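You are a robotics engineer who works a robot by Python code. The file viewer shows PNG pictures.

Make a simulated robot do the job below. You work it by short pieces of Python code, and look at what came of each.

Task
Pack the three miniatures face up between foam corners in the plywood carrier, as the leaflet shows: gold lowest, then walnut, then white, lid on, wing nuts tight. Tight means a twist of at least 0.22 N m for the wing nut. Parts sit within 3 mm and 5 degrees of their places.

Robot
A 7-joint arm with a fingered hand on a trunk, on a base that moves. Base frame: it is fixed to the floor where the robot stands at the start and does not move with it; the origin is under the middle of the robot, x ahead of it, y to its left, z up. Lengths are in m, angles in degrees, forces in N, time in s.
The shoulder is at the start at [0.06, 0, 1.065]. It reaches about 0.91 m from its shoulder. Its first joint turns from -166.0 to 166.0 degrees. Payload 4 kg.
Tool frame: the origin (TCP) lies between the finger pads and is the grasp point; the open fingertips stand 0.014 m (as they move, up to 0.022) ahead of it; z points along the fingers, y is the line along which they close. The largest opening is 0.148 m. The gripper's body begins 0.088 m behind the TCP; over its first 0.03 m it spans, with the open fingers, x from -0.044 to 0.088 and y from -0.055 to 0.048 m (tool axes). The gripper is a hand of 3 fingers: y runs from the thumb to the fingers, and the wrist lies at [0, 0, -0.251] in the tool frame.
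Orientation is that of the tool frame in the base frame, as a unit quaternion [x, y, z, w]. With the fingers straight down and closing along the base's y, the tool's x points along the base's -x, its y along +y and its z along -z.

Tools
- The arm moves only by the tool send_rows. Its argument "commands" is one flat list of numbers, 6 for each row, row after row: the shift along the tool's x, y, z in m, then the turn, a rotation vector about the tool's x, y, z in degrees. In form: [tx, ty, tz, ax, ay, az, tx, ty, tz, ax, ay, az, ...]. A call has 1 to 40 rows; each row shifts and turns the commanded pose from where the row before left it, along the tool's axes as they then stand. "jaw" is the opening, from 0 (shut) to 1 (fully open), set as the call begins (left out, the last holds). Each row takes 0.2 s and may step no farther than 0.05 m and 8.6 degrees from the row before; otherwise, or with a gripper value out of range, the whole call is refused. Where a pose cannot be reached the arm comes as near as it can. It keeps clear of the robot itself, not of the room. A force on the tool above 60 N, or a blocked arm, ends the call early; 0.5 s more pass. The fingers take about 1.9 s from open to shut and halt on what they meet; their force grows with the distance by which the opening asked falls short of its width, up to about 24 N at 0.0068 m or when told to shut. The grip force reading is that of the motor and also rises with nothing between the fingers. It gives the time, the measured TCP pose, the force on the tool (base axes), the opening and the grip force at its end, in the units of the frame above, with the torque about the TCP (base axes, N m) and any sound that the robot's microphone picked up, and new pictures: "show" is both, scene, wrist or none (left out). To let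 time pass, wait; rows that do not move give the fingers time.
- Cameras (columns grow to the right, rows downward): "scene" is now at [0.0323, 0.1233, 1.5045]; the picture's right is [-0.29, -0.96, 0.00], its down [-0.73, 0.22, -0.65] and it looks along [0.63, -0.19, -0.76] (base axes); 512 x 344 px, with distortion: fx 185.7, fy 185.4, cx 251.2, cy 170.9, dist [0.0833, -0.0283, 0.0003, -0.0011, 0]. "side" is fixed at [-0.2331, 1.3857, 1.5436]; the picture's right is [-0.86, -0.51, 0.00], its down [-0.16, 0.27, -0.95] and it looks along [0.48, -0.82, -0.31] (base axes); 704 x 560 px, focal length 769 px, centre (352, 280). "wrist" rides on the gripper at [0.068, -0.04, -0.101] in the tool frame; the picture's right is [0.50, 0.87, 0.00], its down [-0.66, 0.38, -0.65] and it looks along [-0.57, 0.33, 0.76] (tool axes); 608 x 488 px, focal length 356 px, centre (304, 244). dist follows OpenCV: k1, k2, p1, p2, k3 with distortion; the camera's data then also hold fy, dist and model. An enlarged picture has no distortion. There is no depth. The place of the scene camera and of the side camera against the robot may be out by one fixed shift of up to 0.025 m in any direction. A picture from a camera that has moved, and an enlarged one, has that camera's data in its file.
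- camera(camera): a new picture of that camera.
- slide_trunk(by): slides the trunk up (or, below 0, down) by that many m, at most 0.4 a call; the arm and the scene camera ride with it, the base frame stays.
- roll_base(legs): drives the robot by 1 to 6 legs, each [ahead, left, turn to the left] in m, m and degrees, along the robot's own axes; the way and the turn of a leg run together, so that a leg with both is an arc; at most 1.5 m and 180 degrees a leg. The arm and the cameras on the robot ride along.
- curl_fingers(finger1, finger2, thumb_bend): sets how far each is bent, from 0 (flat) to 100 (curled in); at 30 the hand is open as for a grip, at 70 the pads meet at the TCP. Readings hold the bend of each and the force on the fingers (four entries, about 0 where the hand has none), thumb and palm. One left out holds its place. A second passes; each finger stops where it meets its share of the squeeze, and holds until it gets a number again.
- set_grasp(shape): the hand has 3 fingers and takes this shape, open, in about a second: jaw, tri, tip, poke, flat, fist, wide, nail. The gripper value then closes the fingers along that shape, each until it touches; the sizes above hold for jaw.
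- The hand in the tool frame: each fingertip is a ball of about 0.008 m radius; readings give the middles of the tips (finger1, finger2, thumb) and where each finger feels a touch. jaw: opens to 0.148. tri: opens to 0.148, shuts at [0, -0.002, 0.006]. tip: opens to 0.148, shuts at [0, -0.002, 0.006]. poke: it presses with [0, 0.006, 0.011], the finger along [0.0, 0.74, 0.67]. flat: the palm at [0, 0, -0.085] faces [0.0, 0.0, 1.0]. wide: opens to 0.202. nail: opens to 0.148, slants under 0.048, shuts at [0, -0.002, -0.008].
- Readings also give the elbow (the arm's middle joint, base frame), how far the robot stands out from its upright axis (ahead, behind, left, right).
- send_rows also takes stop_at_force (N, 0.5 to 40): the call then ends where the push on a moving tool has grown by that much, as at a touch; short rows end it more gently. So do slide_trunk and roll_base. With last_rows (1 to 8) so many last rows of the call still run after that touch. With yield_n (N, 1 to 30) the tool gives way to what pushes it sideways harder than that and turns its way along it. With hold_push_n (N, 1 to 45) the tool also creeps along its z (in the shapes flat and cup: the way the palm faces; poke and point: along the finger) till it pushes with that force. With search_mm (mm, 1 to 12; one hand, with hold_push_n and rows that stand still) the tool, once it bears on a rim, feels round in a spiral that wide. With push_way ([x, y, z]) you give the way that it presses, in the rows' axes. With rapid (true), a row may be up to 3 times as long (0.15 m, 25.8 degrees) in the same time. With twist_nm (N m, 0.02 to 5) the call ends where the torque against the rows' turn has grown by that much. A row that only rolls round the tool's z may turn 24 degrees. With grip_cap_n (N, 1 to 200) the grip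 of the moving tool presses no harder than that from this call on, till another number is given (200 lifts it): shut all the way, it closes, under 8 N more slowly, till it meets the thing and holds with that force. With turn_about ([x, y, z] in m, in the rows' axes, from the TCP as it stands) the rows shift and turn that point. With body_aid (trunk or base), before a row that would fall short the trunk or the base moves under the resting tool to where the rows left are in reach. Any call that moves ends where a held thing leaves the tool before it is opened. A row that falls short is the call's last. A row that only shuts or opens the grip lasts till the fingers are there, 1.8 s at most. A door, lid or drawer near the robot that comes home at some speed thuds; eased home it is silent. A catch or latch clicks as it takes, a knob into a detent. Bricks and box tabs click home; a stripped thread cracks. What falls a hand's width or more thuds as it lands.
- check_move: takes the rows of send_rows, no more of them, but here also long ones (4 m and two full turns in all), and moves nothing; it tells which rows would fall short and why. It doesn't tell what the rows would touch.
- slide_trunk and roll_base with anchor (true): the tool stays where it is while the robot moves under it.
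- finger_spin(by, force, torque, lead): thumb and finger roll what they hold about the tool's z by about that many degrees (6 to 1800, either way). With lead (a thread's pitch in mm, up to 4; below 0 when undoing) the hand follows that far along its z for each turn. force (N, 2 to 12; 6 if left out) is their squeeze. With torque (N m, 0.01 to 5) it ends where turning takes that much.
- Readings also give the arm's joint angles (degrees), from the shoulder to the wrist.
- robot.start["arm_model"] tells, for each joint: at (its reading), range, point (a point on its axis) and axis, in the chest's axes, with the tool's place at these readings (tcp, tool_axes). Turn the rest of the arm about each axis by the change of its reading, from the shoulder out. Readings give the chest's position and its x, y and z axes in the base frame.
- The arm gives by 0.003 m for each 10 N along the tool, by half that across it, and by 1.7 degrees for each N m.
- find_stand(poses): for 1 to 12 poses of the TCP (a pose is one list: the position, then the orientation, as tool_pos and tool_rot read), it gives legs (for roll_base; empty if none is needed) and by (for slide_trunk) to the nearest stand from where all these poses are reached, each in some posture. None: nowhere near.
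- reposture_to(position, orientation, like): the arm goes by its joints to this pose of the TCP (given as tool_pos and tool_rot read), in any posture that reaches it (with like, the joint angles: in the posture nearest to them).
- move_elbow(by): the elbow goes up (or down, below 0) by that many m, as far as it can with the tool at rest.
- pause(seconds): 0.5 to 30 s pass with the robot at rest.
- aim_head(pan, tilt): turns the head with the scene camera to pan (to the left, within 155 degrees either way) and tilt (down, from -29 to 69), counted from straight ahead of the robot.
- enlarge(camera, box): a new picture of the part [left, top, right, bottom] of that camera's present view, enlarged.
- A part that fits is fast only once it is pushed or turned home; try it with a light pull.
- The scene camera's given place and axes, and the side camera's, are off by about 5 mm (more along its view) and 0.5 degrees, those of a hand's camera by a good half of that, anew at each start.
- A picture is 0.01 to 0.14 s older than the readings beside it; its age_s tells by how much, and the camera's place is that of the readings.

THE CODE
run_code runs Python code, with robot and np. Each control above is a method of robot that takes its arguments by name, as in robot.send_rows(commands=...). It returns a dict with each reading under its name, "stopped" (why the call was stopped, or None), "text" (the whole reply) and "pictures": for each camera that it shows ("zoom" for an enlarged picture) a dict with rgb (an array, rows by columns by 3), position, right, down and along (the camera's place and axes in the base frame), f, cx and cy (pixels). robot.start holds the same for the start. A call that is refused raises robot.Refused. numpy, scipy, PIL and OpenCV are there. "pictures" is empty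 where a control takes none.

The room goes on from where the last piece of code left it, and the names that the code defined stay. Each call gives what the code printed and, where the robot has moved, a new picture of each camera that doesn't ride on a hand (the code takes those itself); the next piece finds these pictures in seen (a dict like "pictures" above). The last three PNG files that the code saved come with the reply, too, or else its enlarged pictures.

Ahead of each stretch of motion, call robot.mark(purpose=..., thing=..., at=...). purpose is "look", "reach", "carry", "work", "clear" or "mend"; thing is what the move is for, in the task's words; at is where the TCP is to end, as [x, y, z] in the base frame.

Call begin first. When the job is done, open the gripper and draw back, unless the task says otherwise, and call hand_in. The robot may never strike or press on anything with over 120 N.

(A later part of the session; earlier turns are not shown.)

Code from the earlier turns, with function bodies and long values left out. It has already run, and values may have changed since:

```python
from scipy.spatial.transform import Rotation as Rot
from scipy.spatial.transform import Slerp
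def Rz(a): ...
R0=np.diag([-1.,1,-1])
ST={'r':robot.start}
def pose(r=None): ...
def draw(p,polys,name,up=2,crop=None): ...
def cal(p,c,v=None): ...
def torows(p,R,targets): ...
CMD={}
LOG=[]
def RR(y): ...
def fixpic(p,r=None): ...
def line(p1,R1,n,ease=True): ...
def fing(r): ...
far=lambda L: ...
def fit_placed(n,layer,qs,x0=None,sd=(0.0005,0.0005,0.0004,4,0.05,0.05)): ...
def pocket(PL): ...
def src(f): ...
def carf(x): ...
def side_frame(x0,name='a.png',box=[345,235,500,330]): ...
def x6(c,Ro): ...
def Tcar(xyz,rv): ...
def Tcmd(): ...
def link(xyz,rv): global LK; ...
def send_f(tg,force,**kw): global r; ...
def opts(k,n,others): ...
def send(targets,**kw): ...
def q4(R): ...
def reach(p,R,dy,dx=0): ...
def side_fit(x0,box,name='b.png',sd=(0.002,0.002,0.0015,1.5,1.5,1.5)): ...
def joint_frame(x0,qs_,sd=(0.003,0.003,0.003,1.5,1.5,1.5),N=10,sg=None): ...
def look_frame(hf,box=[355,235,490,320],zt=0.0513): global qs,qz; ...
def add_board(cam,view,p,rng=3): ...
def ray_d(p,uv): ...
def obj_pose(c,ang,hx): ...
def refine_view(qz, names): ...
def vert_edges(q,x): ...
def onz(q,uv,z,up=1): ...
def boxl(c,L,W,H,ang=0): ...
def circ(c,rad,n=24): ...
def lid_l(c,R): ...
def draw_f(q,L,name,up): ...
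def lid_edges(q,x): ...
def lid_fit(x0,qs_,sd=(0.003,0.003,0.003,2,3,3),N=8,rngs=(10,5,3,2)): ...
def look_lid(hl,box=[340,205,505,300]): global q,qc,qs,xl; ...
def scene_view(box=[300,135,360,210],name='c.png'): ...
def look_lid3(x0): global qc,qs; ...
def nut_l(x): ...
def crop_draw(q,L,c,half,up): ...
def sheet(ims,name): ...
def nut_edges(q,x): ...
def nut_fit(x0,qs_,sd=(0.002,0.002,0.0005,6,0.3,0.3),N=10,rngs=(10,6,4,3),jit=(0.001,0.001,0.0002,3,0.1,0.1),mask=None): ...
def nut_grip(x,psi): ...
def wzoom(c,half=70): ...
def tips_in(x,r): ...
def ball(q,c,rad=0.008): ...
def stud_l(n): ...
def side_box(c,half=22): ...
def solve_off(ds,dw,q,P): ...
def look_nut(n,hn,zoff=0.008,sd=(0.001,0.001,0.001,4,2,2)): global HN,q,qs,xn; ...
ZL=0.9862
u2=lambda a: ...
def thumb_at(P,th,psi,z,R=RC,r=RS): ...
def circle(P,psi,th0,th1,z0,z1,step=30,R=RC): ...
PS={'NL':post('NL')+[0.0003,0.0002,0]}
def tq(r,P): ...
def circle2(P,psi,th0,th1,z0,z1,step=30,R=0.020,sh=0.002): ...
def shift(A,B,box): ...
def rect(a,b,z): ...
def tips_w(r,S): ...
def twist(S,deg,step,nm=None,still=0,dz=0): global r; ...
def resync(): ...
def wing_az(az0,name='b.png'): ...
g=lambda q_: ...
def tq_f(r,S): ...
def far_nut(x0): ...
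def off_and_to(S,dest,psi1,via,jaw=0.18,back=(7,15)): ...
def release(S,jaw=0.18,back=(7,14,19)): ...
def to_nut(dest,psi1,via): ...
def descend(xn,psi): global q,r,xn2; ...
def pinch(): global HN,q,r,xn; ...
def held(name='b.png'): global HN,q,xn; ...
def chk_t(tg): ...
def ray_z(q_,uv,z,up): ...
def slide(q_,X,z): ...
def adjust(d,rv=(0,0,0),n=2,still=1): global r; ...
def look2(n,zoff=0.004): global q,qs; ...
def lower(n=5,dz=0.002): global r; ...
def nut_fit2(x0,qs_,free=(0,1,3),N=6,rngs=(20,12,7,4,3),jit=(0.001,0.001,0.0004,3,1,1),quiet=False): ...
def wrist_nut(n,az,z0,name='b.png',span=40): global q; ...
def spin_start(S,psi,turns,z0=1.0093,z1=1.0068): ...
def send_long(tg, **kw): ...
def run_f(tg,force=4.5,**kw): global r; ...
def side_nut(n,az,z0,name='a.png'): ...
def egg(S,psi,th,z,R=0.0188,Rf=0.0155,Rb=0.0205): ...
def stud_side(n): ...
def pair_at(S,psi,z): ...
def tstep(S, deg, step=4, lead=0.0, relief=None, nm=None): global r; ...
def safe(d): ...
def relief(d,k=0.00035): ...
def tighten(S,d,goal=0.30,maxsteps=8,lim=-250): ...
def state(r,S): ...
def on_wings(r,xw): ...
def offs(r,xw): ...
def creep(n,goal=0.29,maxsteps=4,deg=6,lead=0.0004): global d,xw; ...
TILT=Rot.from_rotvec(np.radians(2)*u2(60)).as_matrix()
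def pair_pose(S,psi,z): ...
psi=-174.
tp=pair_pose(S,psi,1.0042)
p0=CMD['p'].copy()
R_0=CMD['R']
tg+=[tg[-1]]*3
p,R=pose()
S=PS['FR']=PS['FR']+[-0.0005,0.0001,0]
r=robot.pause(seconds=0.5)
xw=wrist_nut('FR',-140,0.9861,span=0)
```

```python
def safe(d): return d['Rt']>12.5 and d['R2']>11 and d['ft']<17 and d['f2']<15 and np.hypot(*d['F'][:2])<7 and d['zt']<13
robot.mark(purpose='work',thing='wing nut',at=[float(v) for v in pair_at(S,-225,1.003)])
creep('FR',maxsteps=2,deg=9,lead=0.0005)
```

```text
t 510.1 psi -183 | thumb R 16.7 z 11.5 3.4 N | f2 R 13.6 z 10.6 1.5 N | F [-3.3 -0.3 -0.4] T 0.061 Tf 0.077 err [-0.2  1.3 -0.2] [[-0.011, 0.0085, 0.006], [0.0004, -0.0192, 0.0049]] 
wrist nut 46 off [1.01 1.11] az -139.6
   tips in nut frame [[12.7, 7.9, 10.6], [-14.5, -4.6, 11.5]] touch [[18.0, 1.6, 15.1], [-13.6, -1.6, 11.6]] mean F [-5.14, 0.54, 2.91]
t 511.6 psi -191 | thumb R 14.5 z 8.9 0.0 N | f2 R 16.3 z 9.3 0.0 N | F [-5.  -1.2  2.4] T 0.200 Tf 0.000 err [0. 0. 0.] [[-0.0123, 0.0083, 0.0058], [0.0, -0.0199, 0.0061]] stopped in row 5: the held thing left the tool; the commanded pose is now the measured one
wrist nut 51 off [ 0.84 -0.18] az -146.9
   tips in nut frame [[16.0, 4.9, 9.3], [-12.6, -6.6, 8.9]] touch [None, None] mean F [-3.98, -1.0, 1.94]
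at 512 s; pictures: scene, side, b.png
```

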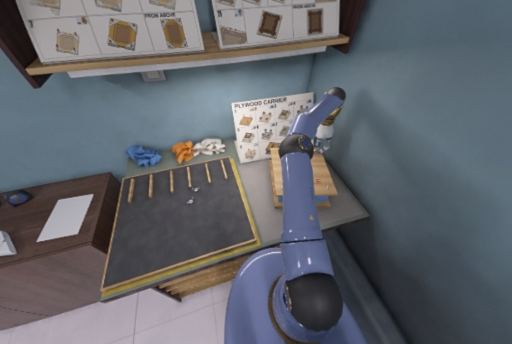

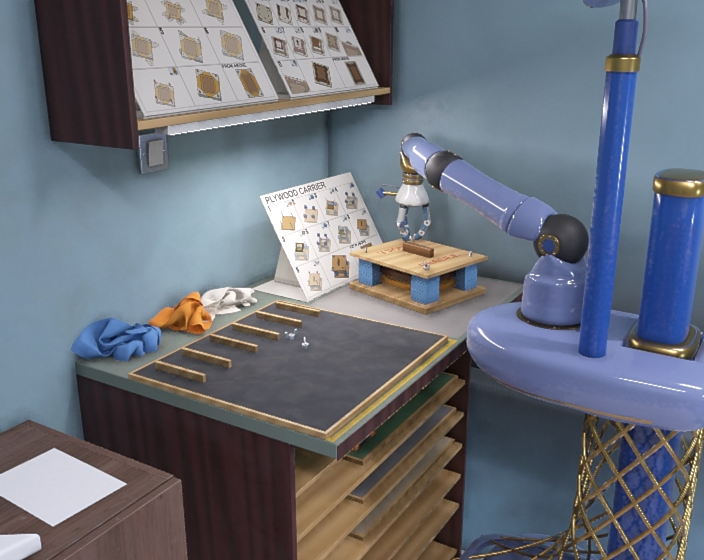

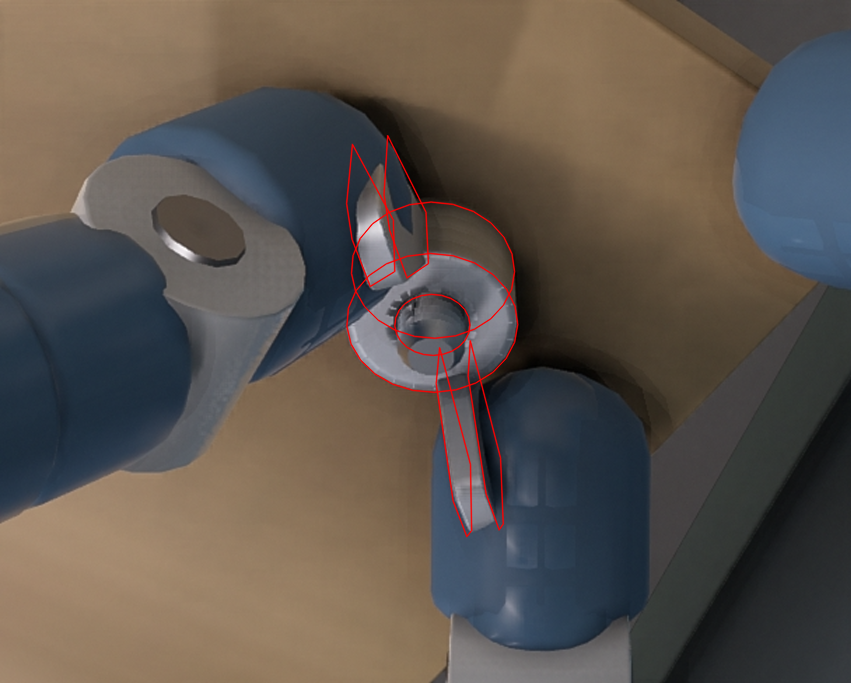

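```python
for l in LOG:
    if l[1]['time_s']>475: print(l[1]['time_s'],round(l[0]['y']),l[1]['finger forces'],l[1]['ft_force'],l[1]['wrist_torque'],l[1].get('mean force'))
qz=cal(robot.enlarge(camera='side',box=[330,150,450,260])['pictures']['zoom'],'side','side0');draw(qz,[],'a.png',1.6)
qz2=cal(robot.enlarge(camera='scene',box=[250,80,370,180])['pictures']['zoom'],'scene');draw(qz2,[],'b.png',2)
pw=fixpic(robot.camera(camera='wrist')['pictures']['wrist']);draw(pw,[],'c.png',1.5);print(pw['position'])
```

```text
475.1 -110 [0.0, 3.6, 0.1, 0.0, 132.7, 0.0] [-7.6, -6.1, 6.2] [0.37, 0.04, -0.06] [-7.86, -3.67, 5.81]
476.6 -138 [0.0, 0.1, 0.1, 0.0, 0.0, 0.0] [-0.1, -0.2, 1.1] [0.02, 0.01, 0.02] [0.27, 0.27, -0.14]
479.1 -112 [0.1, 0.0, 0.1, 0.0, 0.0, 0.0] [0.1, 0.3, -0.4] [-0.01, 0.01, -0.01] [0.57, 0.31, -0.32]
490.4 -188 [0.0, 3.7, 0.0, 0.0, 5.3, 0.0] [-5.7, 6.9, -0.5] [0.02, 0.04, -0.01] [-6.77, 5.72, 1.56]
492.7 -176 [0.1, 0.0, 0.1, 0.0, 0.0, 0.0] [1.4, -0.1, 2.6] [0.06, -0.02, -0.01] [-0.39, 0.21, 0.7]
492.7 -176 [0.1, 0.0, 0.1, 0.0, 0.0, 0.0] [1.4, -0.1, 2.6] [0.06, -0.02, -0.01] [-0.39, 0.21, 0.7]
494.1 -176 [0.1, 0.0, 0.0, 0.1, 0.0, 0.0] [-2.5, -0.4, 4.3] [0.08, 0.05, 0.06] [-0.62, -0.06, 4.08]
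495.5 -185 [0.1, 4.6, 0.0, 0.1, 2.8, 0.0] [0.6, -1.7, 0.8] [0.01, 0.02, 0.12] [1.26, -1.24, 0.61]
496.8 -191 [0.0, 3.2, 0.0, 0.0, 1.0, 0.1] [-1.0, -0.3, 0.4] [-0.08, -0.23, 0.08] [-1.83, 0.11, 1.34]
498.1 -197 [0.0, 2.6, 0.0, 0.0, 0.3, 0.0] [-3.3, -1.5, 1.1] [-0.07, -0.28, 0.14] [-5.15, -0.08, 2.06]
500.8 -168 [0.0, 0.0, 0.1, 0.0, 0.0, 0.0] [0.7, -1.1, 1.2] [-0.04, 0.06, 0.05] [-0.12, -0.23, 1.22]
500.8 -168 [0.0, 0.0, 0.1, 0.0, 0.0, 0.0] [0.7, -1.1, 1.2] [-0.04, 0.06, 0.05] [-0.12, -0.23, 1.22]
501.7 -168 [0.0, 0.1, 0.0, 0.0, 0.0, 0.0] [0.1, 0.2, 4.0] [0.07, 0.09, -0.03] [-0.48, -0.25, 2.05]
501.7 -168 [0.0, 0.1, 0.0, 0.0, 0.0, 0.0] [0.1, 0.2, 4.0] [0.07, 0.09, -0.03] [-0.48, -0.25, 2.05]
502.9 -168 [0.0, 2.4, 0.0, 0.1, 3.6, 0.0] [0.2, 0.5, 3.9] [-0.01, 0.19, 0.02] [0.33, 0.44, 4.44]
503.6 -168 [0.0, 8.6, 0.0, 0.0, 7.9, 0.1] [-0.5, -2.0, 3.7] [-0.07, 0.05, 0.05] [-0.72, -0.86, 4.36]
506.9 -174 [0.1, 0.1, 0.0, 0.0, 0.0, 0.0] [0.3, -0.2, 0.4] [0.01, 0.0, -0.01] [0.31, 0.08, 0.18]
506.9 -174 [0.1, 0.1, 0.0, 0.0, 0.0, 0.0] [0.3, -0.2, 0.4] [0.01, 0.0, -0.01] [0.31, 0.08, 0.18]
508.2 -174 [0.1, 5.7, 0.1, 0.0, 8.9, 0.0] [-3.9, 3.5, -0.3] [-0.03, 0.08, 0.14] [-2.06, 3.32, 0.17]
508.7 -174 [0.0, 6.2, 0.0, 0.1, 9.1, 0.1] [-3.5, 3.7, 0.5] [-0.03, 0.03, 0.14] [-3.67, 3.34, 0.19]
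510.1 -183 [0.0, 1.5, 0.1, 0.0, 3.4, 0.0] [-3.3, -0.3, -0.4] [0.04, 0.03, 0.08] [-5.14, 0.54, 2.91]
511.6 -191 [0.0, 0.0, 0.0, 0.1, 0.0, 0.0] [-5.0, -1.2, 2.4] [0.17, 0.31, 0.24] [-3.98, -1.0, 1.94]
[ 0.7699 -0.4821  1.1053]
at 512 s; pictures: a.png, b.png, c.png
```

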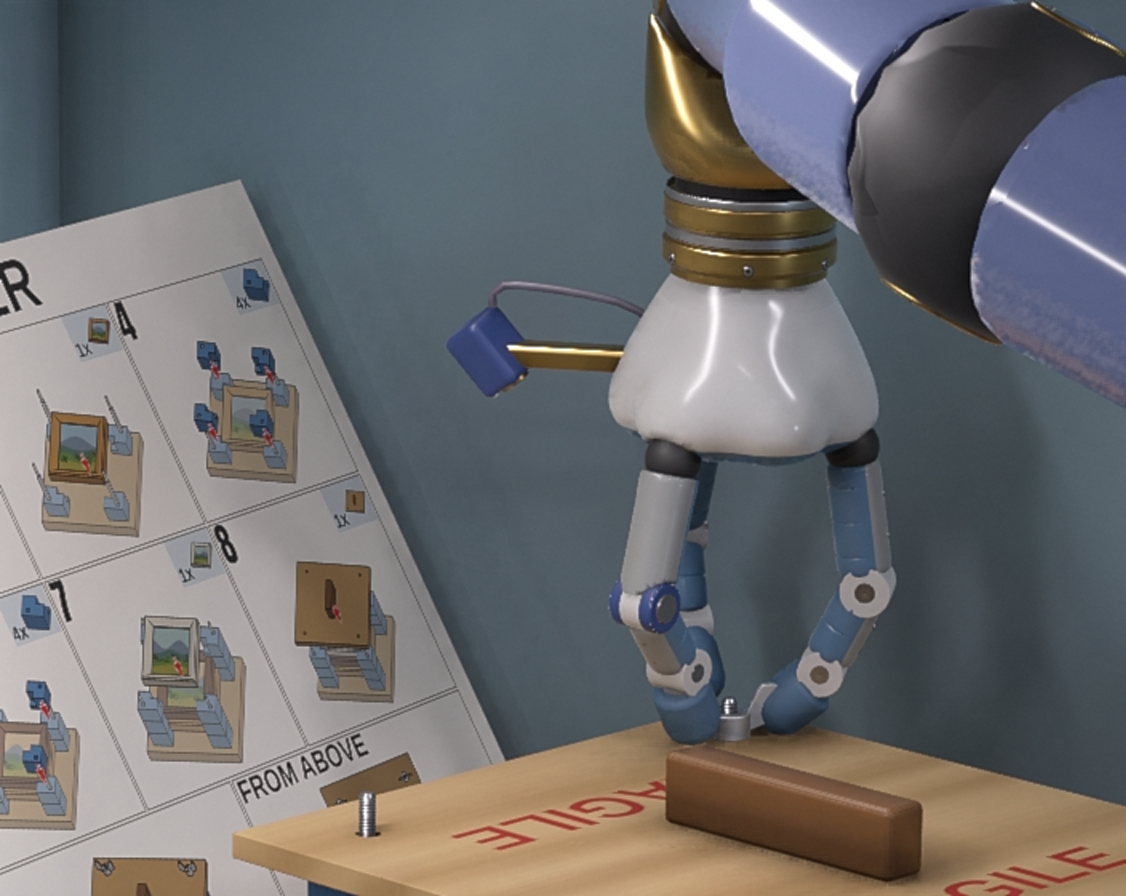

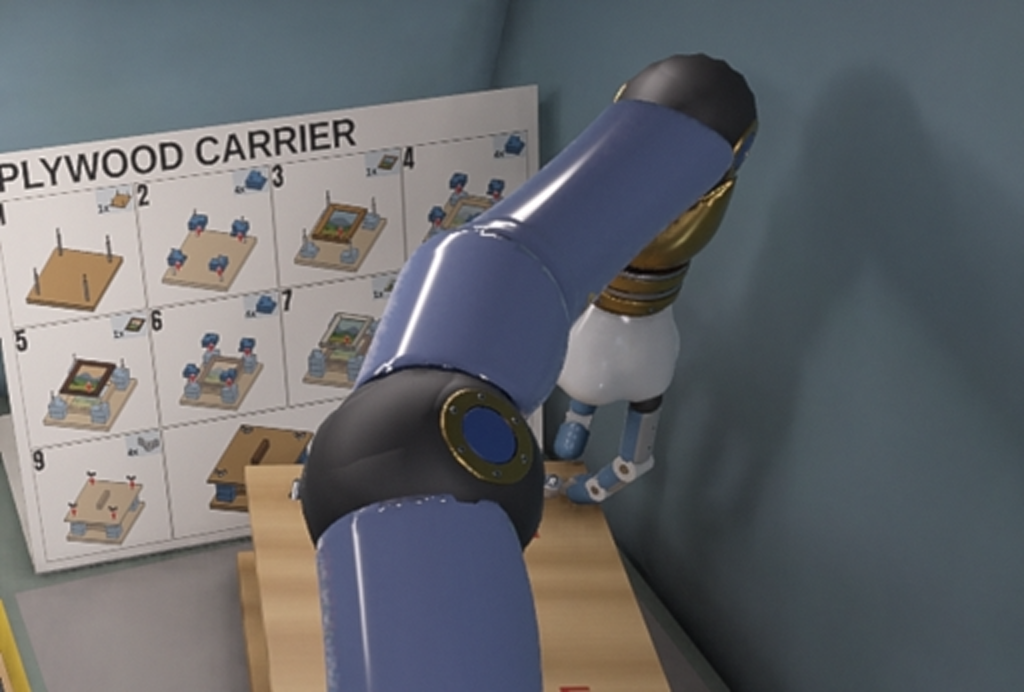

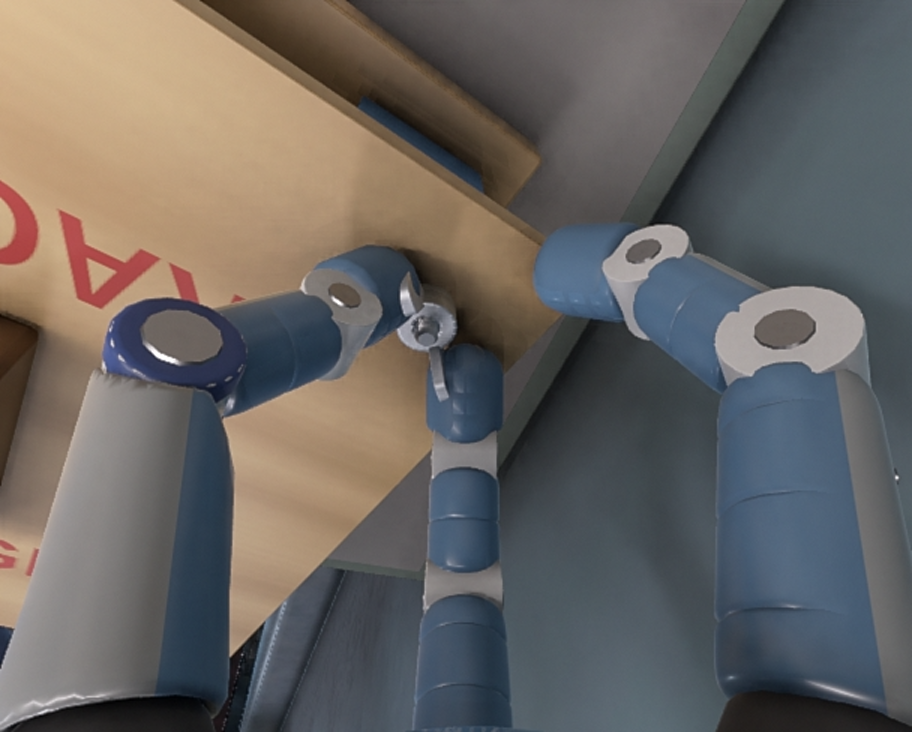

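```python
for k in range(3):
    r=robot.pause(seconds=0.5);ST['r']=r;d=state(r,S);print('    ',r['tool_pos'],r['wrist_torque'],r['joint angles'],r['gripper_force'],r['chest position'])
    xw=wrist_nut('FR',-147,0.9861,span=0,name='ab c'[k if k<2 else 3]+'.png');on_wings(r,xw)
```

```text
t 512.4 psi -191 | thumb R 15.1 z 9.4 0.0 N | f2 R 17.6 z 9.7 0.1 N | F [-4.  -0.5  1.2] T 0.169 Tf 0.000 err [ 1.2 -0.1  0.5] [[-0.0131, 0.01, 0.0059], [0.0, -0.0199, 0.0061]] 
     [0.6989, -0.51, 1.002] [0.15, 0.29, 0.2] [10.8, 70.1, -70.0, 48.9, 62.6, 87.1, 45.1] 0.0 [0.1182, -0.1564, 1.1392]
wrist nut 50 off [ 1.3  -0.64] az -147.3
   tips in nut frame [[16.9, 5.7, 9.7], [-13.4, -6.6, 9.4]] touch [None, None] mean F [-3.31, -1.03, 1.88]
t 513.2 psi -191 | thumb R 15.1 z 9.3 0.1 N | f2 R 16.2 z 10.8 2.0 N | F [-0.4 -1.8  0.7] T 0.078 Tf 0.032 err [ 1.3 -0.2  0.4] [[-0.0126, 0.0087, 0.0047], [0.0, -0.0199, 0.0061]] 
     [0.699, -0.5101, 1.0019] [-0.08, -0.17, 0.09] [10.8, 70.1, -70.0, 48.9, 62.6, 87.1, 45.1] 1.2 [0.1182, -0.1563, 1.1392]
wrist nut 49 off [ 1.46 -0.67] az -147.7
   tips in nut frame [[15.7, 5.2, 10.8], [-13.2, -6.7, 9.3]] touch [[16.5, 1.4, 12.4], None] mean F [-2.54, -1.35, 1.83]
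t 513.7 psi -191 | thumb R 15.3 z 9.4 0.1 N | f2 R 16.5 z 9.5 0.0 N | F [-5.9 -0.3  7.2] T 0.195 Tf 0.000 err [ 1.7 -0.2  0.5] [[-0.0129, 0.0092, 0.0061], [0.0, -0.0199, 0.0061]] 
     [0.6994, -0.5101, 1.002] [0.23, 0.54, 0.24] [10.8, 70.1, -70.0, 48.8, 62.6, 87.1, 45.2] 0.0 [0.1184, -0.1564, 1.1392]
wrist nut 48 off [ 1.65 -0.74] az -147.9
   tips in nut frame [[16.0, 5.5, 9.5], [-13.4, -6.6, 9.4]] touch [None, None] mean F [-2.54, -0.91, 2.25]
at 514 s; pictures: scene, side, a.png, b.png, c.png
```

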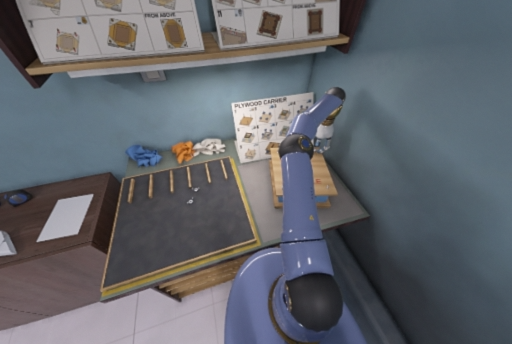

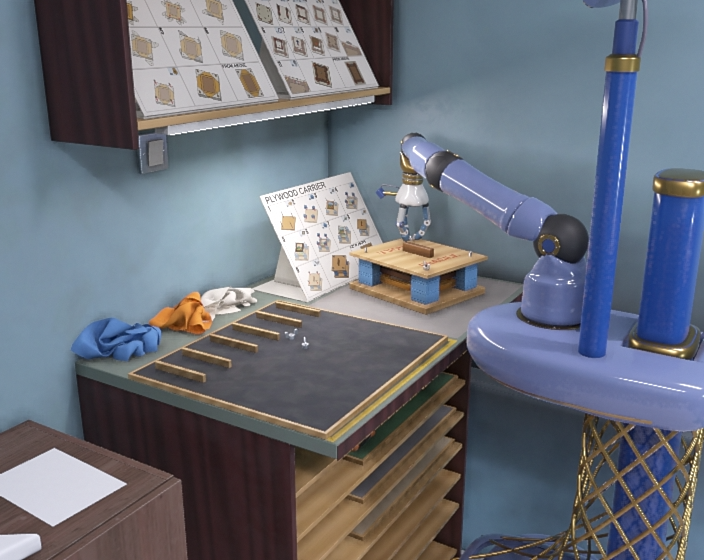

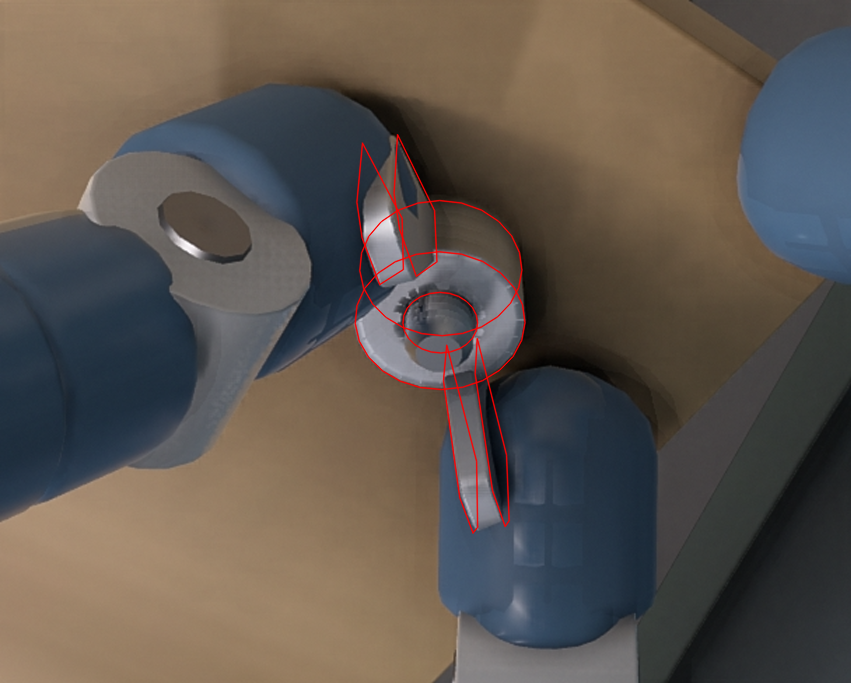

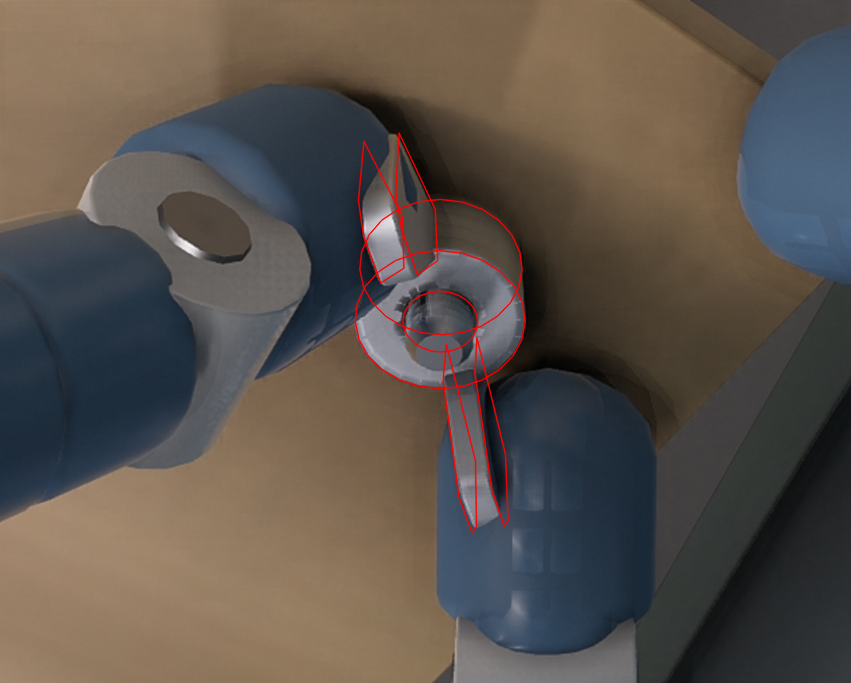

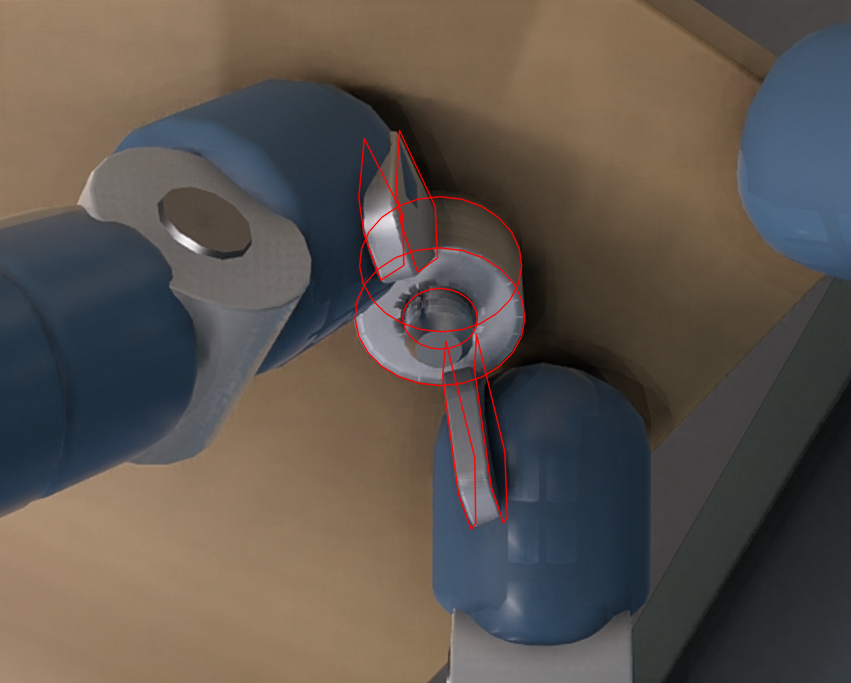

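```python
S=PS['FR']=PS['FR']+[0.0011,-0.0004,0]
OO=np.array([0.0098,-0.007,0]);CMD['p']=CMD['p']+[0.001,0,0.0003]
psi=-182.;tp=pair_pose(S,psi,1.0040);p0=CMD['p'].copy();R_0=CMD['R']
tg=line(*tp,3);tg+=[tg[-1]]*3
robot.mark(purpose='mend',thing='wing nut',at=[float(v) for v in tp[0]])
r=send(tg,jaw=0.27,grip_cap_n=20);CMD['y']=psi;d=state(r,S)
xw=wrist_nut('FR',-148,0.9861,span=0,name='a.png')
p,R=pose();o_=Rz(-CMD['y'])[:2,:2]@(xw[:2]-p[:2])*1000;print('stud in hand',np.round(o_,1))
if abs(o_[0]-9.8)<2 and abs(o_[1]+7)<2.2:
    robot.mark(purpose='work',thing='wing nut',at=[float(v) for v in pair_at(S,-215,1.003)])
    r=robot.curl_fingers(finger2=69.3,thumb_bend=64.9);ST['r']=r;d=state(r,S)
    xw=wrist_nut('FR',-148,0.9861,span=0);on_wings(r,xw)
```

```text
t 515.1 psi -182 | thumb R 24.1 z 12.8 0.1 N | f2 R 25.5 z 12.5 0.1 N | F [-0.7  0.6 -0.9] T -0.019 Tf 0.000 err [0.2 0.9 1. ] [[-0.0253, 0.0144, 0.0058], [0.0001, -0.0279, 0.0056]] 
wrist nut 50 off [-1.35  0.08] az -147.8
stud in hand [11.3 -6.1]
t 516.4 psi -182 | thumb R 16.4 z 11.7 2.5 N | f2 R 12.0 z 12.4 2.8 N | F [-1.9 -0.2  0. ] T 0.045 Tf 0.060 err [0.5 0.7 0.1] [[-0.0044, 0.004, 0.0054], [-0.0004, -0.0192, 0.0059]] 
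wrist nut 26 off [-0.47 -0.27] az -151.4
   tips in nut frame [[-0.5, 12.0, 12.4], [-15.9, -5.9, 11.7]] touch [[-1.4, 6.7, 8.7], [-16.8, -2.9, 11.2]] mean F [-1.42, 2.12, 0.51]
at 516 s; pictures: scene, side, a.png, b.png
```

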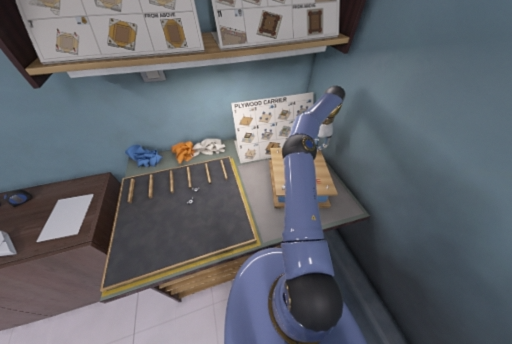

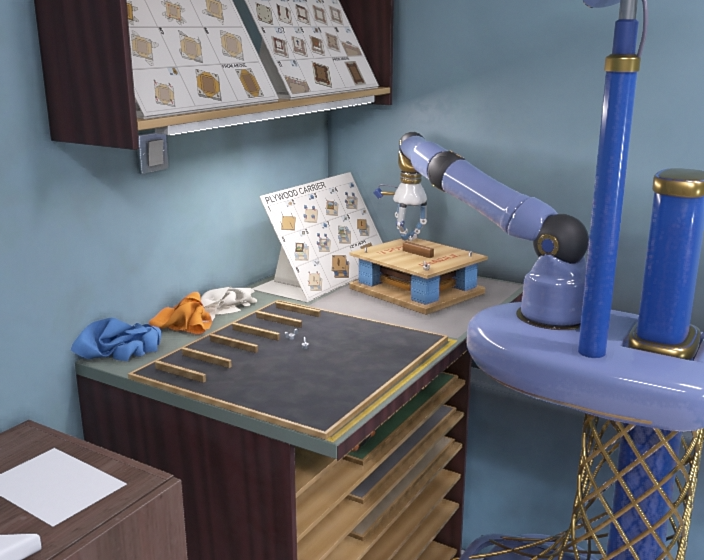

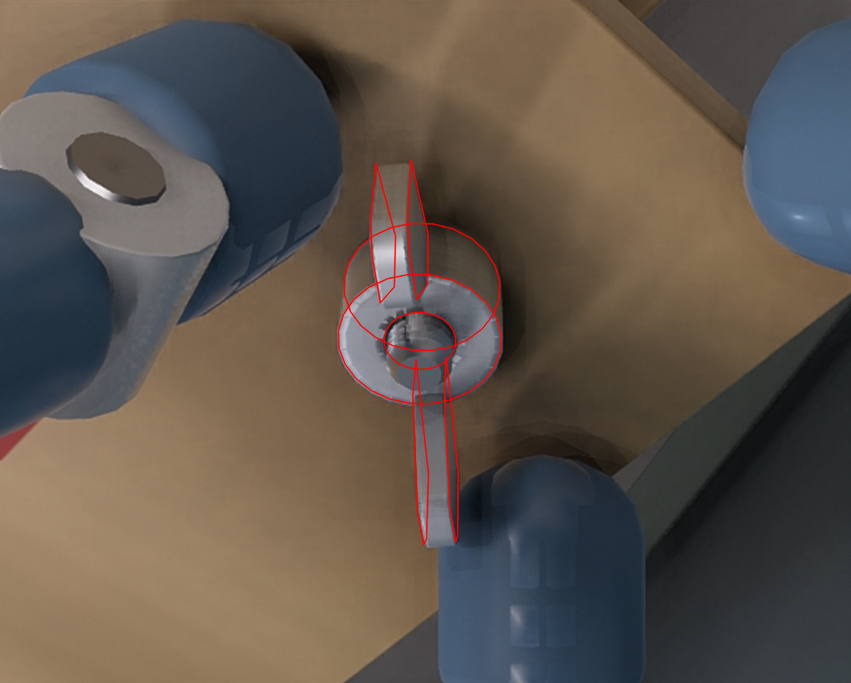

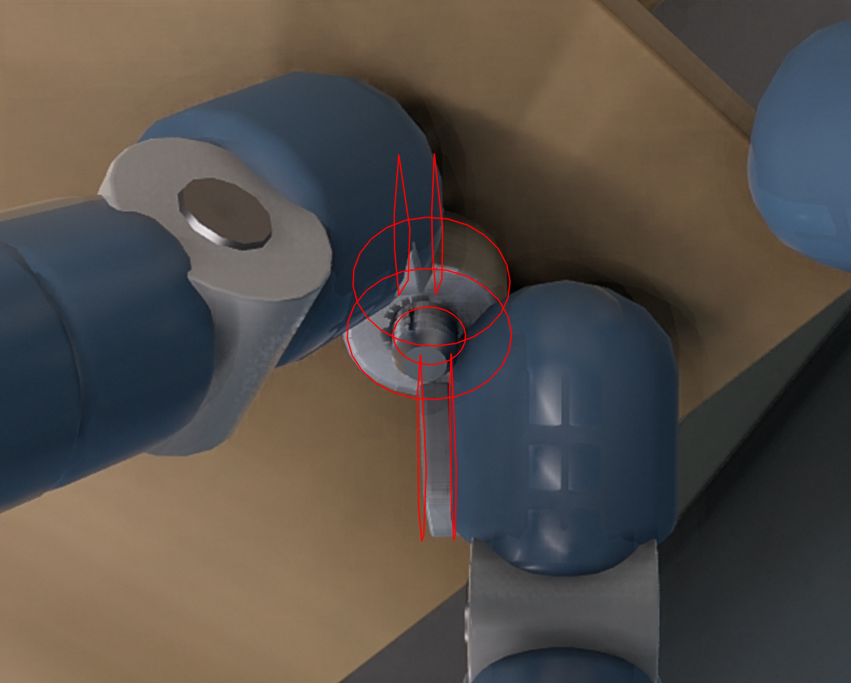

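```python
r=robot.pause(seconds=0.5);ST['r']=r;d=state(r,S);print(r['wrist_torque'],r['gripper_force'])
xw=wrist_nut('FR',-148,0.9861,span=0);on_wings(r,xw)
x1,qF8=side_nut('FR',xw[3],0.9862)
```

```text
t 516.9 psi -182 | thumb R 18.8 z 12.7 1.8 N | f2 R 11.9 z 16.1 3.7 N | F [-1.4 -3.1  0.1] T 0.006 Tf 0.059 err [1.5 0.2 0.1] [[-0.002, 0.0006, 0.0018], [0.0001, -0.0216, 0.0048]] 
[-0.04, 0.03, 0.05] 2.5
wrist nut 25 off [-0.31 -0.77] az -150.0
   tips in nut frame [[-4.7, 10.7, 16.1], [-18.4, -6.8, 12.7]] touch [[-3.3, 6.0, 8.8], [-18.6, -3.0, 12.3]] mean F [-0.62, -2.08, 0.33]
side 44 gap mm -0.27 xy off [19.55  4.  ]
at 517 s; pictures: scene, side, b.png, a.png
```

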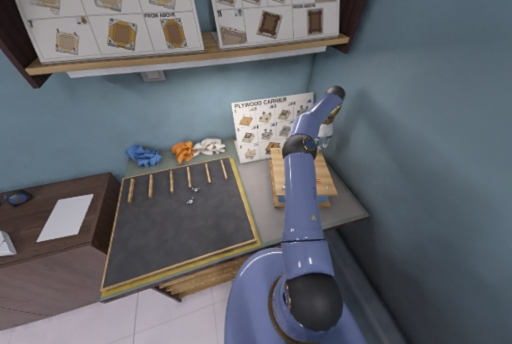

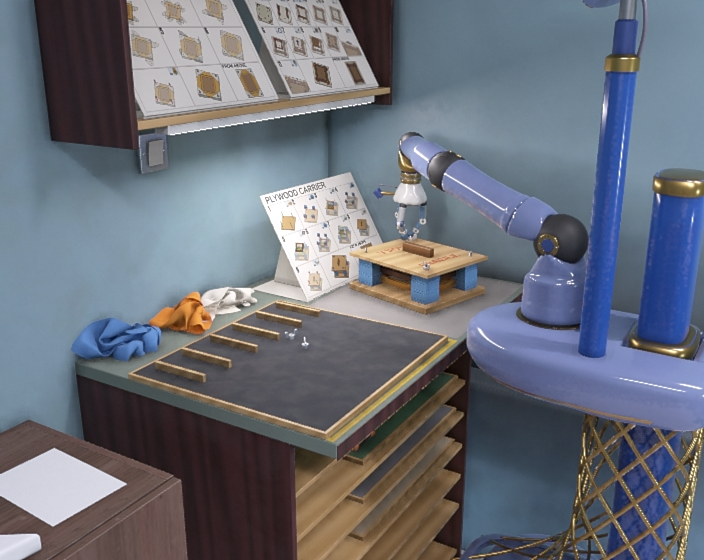

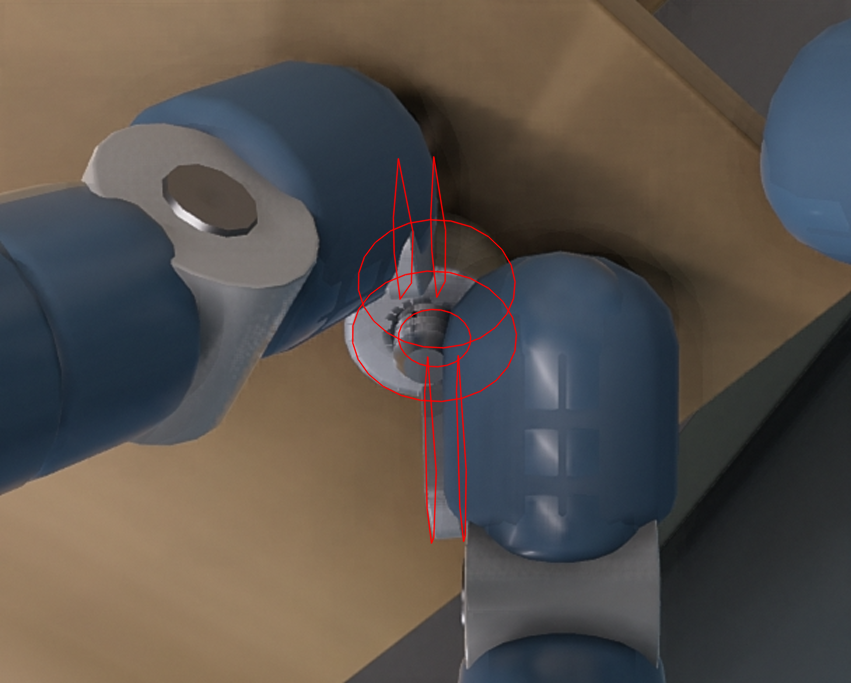

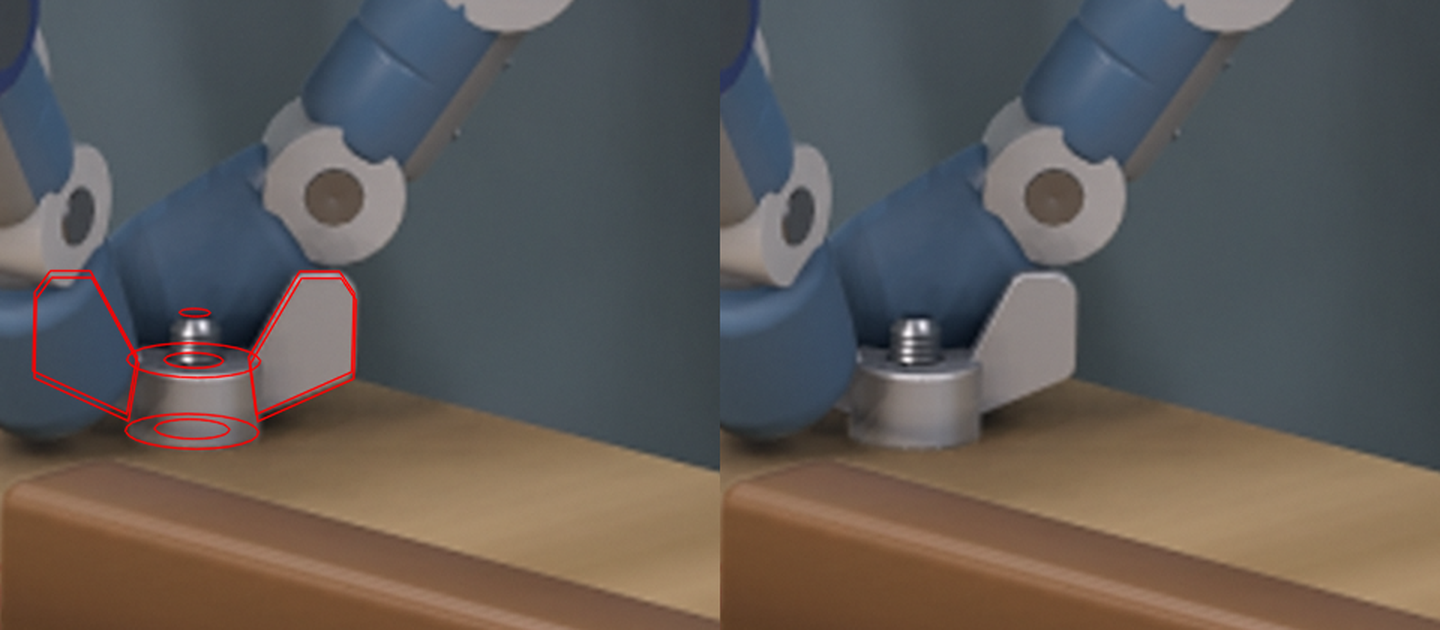

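```python
S=PS['FR']=PS['FR']+[-0.0007,-0.0002,0]
OO=np.array([0.0102,-0.0064,0]);CMD['p']=CMD['p']+[0.0005,0.0004,0.0003]
psi=-182.;tp=pair_pose(S,psi,1.0032);p0=CMD['p'].copy();R_0=CMD['R']
tg=[(p0,R_0)]*3+[tp]*3
robot.mark(purpose='mend',thing='wing nut',at=[float(v) for v in tp[0]])
r=send(tg,jaw=0.27,grip_cap_n=24);CMD['y']=psi;d=state(r,S)
xw=wrist_nut('FR',-148,0.9861,span=0,name='a.png')
p,R=pose();o_=Rz(-CMD['y'])[:2,:2]@(xw[:2]-p[:2])*1000;print('stud in hand',np.round(o_,1))
```

```text
t 518.5 psi -182 | thumb R 25.4 z 10.5 0.1 N | f2 R 24.4 z 10.6 0.0 N | F [-0.1  0.7 -0.4] T 0.017 Tf 0.000 err [ 0.7  1.3 -0.3] [[-0.0251, 0.0149, 0.0056], [-0.0003, -0.0281, 0.0058]] 
wrist nut 49 off [0.18 0.85] az -147.5
stud in hand [10.7 -5.9]
at 519 s; pictures: scene, side, a.png
```

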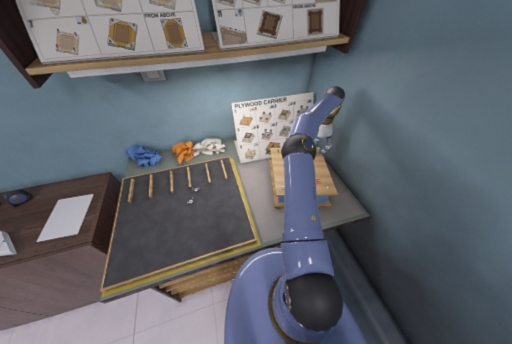

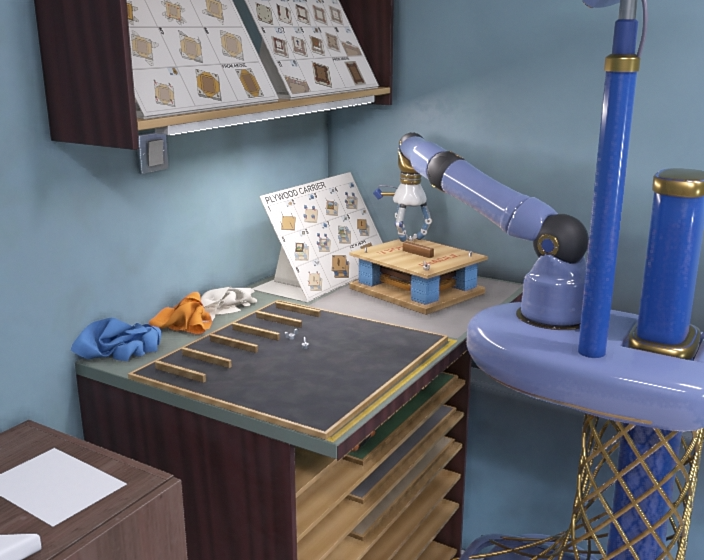

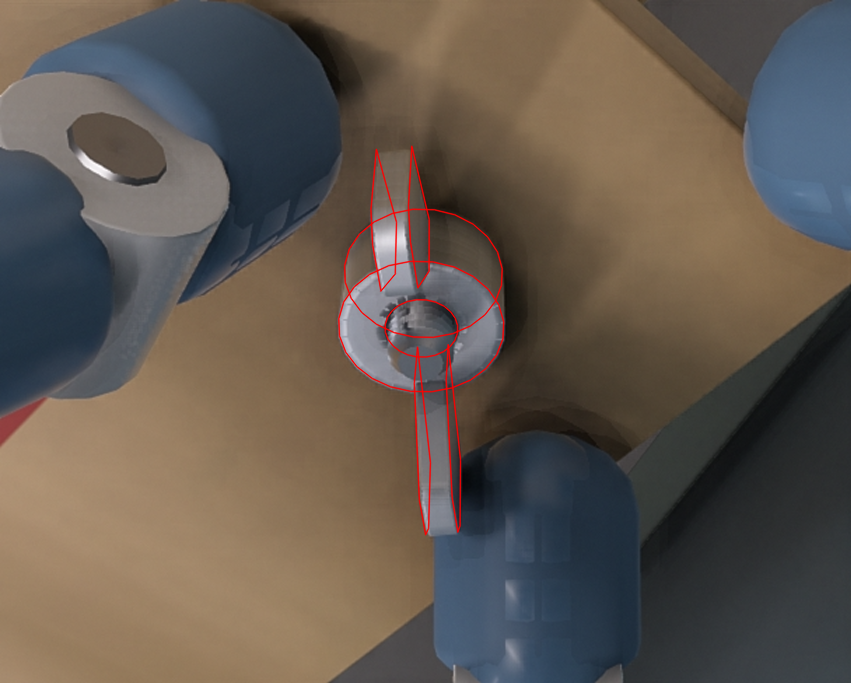

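```python
S=PS['FR']=PS['FR']+[0.0001,0.0004,0]
robot.mark(purpose='work',thing='wing nut',at=[float(v) for v in pair_at(S,-205,1.003)])
r=robot.curl_fingers(finger2=66.6,thumb_bend=65.8);ST['r']=r;d=state(r,S);on_wings(r,xw)
r=robot.pause(seconds=0.5);ST['r']=r;d=state(r,S);print(r['wrist_torque'])
xw=wrist_nut('FR',-148,0.9861,span=0);on_wings(r,xw)
```

```text
t 519.8 psi -182 | thumb R 16.6 z 10.3 3.9 N | f2 R 12.2 z 10.1 0.3 N | F [-1.9  1.6 -1.1] T 0.038 Tf 0.066 err [ 0.8  2.3 -0.9] [[-0.0126, 0.0076, 0.0058], [0.0003, -0.0167, 0.0056]] 
   tips in nut frame [[8.5, 9.4, 10.1], [-15.9, -3.2, 10.3]] touch [None, [-16.7, -0.5, 11.6]] mean F [-1.6, 1.63, 0.5]
t 520.3 psi -182 | thumb R 16.9 z 10.0 4.4 N | f2 R 12.7 z 10.7 0.4 N | F [-3.   3.5  1.4] T 0.064 Tf 0.077 err [ 0.9  2.5 -0.5] [[-0.0126, 0.0083, 0.0056], [-0.0001, -0.0171, 0.0062]] 
[0.0, -0.01, 0.04]
wrist nut 31 off [1.12 0.32] az -146.3
   tips in nut frame [[9.7, 9.0, 10.7], [-15.3, -4.2, 10.0]] touch [[13.4, 3.8, 14.2], [-15.0, -2.4, 10.4]] mean F [-2.59, 2.83, 0.72]
at 520 s; pictures: scene, side, b.png
```

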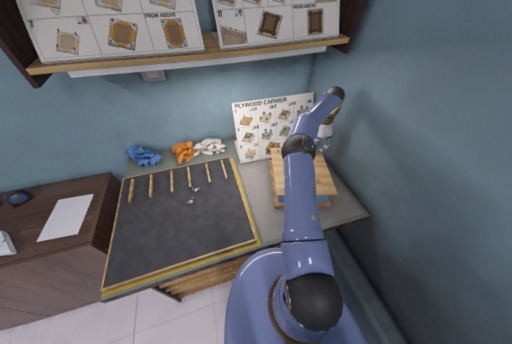

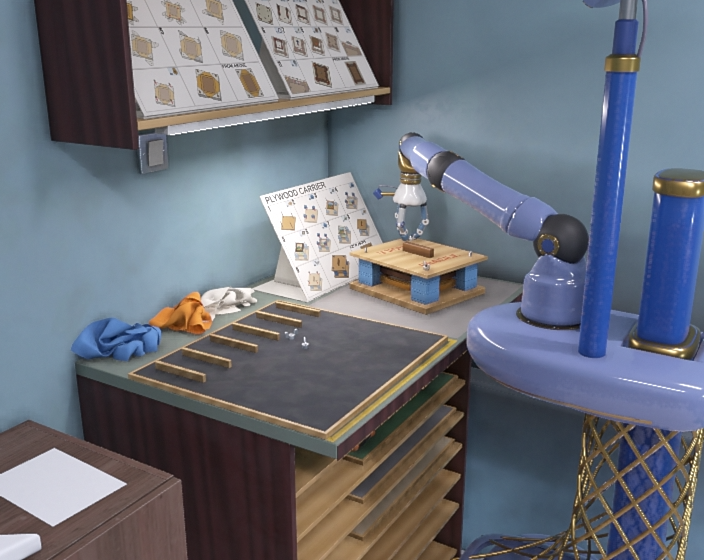

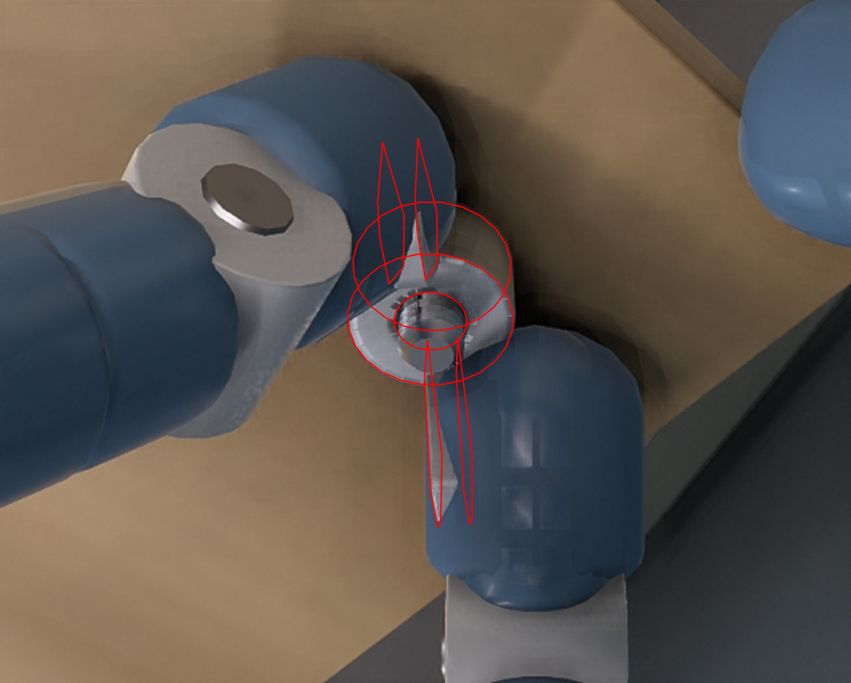

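```python
ROLE=dict(flank=2,front=0,off=120.)
def pair_at(S,psi,z): p=S-Rz(psi-ROLE['off'])@OO;p[2]=z;return p
def pair_pose(S,psi,z): return (pair_at(S,psi,z),Rz(psi-ROLE['off'])@TILT@Rz(ROLE['off'])@R0)
FI={0:0,1:1,2:4}
def tq_f(r,S):
    p,R=pose(r);out=0
    for i in(ROLE['flank'],ROLE['front']):
        t=(r.get('touch') or [None]*3)[i]
        if t is not None: out+=r['finger forces'][FI[i]]*min(0.018,np.hypot(*(p+R@np.array(t)-S)[:2]))
    return out
def state(r,S):
    for x in r['text'].split('\n'):
        if any(w in x for w in('sound','crack','click','thud','heard','microphone')): print('SOUND',x)
    LOG.append((dict(CMD),{k:v for k,v in r.items() if k!='pictures'}))
    p,R=pose(r);T=p+np.array(r['fingertips'])@R.T-np.r_[S[:2],ZL];ff=r['finger forces'];a,b=ROLE['flank'],ROLE['front']
    d=dict(Ra=np.hypot(*T[a,:2])*1000,Rb=np.hypot(*T[b,:2])*1000,za=T[a,2]*1000,zb=T[b,2]*1000,fa=ff[FI[a]],fb=ff[FI[b]],F=np.array(r.get('mean force') or r['ft_force']),T=tq(r,S),Tf=tq_f(r,S))
    print('t %.1f psi %.0f | flank R %.1f z %.1f %.1f N | front R %.1f z %.1f %.1f N | F'%(r['time_s'],CMD['y'],d['Ra'],d['za'],d['fa'],d['Rb'],d['zb'],d['fb']),d['F'],'T %.3f Tf %.3f'%(d['T'],d['Tf']),r['wrist_torque'],'err',np.round((p-CMD['p'])*1000,1),r['fingertips'][a],r['fingertips'][b],r['stopped'] or '');return d
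def on_wings(r,xw):
    p,R=pose(r);x=np.r_[xw[:2],ZL,xw[3],0,0];ix=[ROLE['flank'],ROLE['front']];tc=r.get('touch') or [None]*3
    print('   tips in nut frame',tips_in(x,r)[ix].tolist(),'touch',[None if tc[i] is None else np.round((p+R@np.array(tc[i])-x[:3])@RR(x)*1000,1).tolist() for i in ix],'w %.1f'%((xw[3]-CMD['y']+ROLE['off']+90)%180-90))
def in_hand(xw):
    p,R=pose();o_=Rz(-(CMD['y']-ROLE['off']))[:2,:2]@(xw[:2]-p[:2])*1000;print('stud in hand',np.round(o_,1));return o_
S=PS['FR']=PS['FR']+[0.0005,0.0002,0];OO=np.array([0.009,-0.0065,0])
CMD['p']=CMD['p']+[0.0005,0.001,-0.0002]
p0=CMD['p'].copy();R_0=CMD['R'];psi=-62.;tp=pair_pose(S,psi,1.0032)
up=np.r_[tp[0][:2],1.024]
tg=[(p0,R_0),(p0+[0,0,0.003],R_0),((p0+up)/2+[0,0,0.002],Rz(4)@R_0),(up,Rz(12)@R_0)]
Rtop=tg[-1][1]
for k in range(1,5): tg.append((up,Rtop@Rz(-23*k)))
tg+=[(up-[0,0,0.006],Slerp([0,1],Rot.from_matrix([tg[-1][1],tp[1]]))(0.5).as_matrix()),(up-[0,0,0.015],tp[1]),tp,tp,tp]
print(np.round(np.reshape(torows(CMD['p'],CMD['R'],tg),(-1,6)),4),chk_t(tg))
```

```text
[[  0.       0.       0.       0.       0.       0.    ]
 [  0.0001   0.0001  -0.003    0.       0.       0.    ]
 [ -0.0003   0.0004  -0.0095   0.1209   0.0698  -3.9976]
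 [ -0.0003   0.0004  -0.0085   0.2418   0.1396  -7.9951]
 [  0.       0.       0.      -0.       0.     -23.    ]
 [  0.       0.       0.       0.       0.     -23.    ]
 [  0.       0.       0.       0.       0.     -23.    ]
 [  0.       0.       0.      -0.       0.     -23.    ]
 [  0.0001  -0.0002   0.006    0.1508  -0.1457  -8.0036]
 [  0.0002  -0.0002   0.009    0.1508  -0.1457  -8.0036]
 [  0.0002  -0.0001   0.0058   0.       0.       0.    ]
 [  0.       0.       0.       0.       0.       0.    ]
 [  0.       0.       0.       0.       0.       0.    ]] every row is in reach
at 520 s; pictures: scene, side
```

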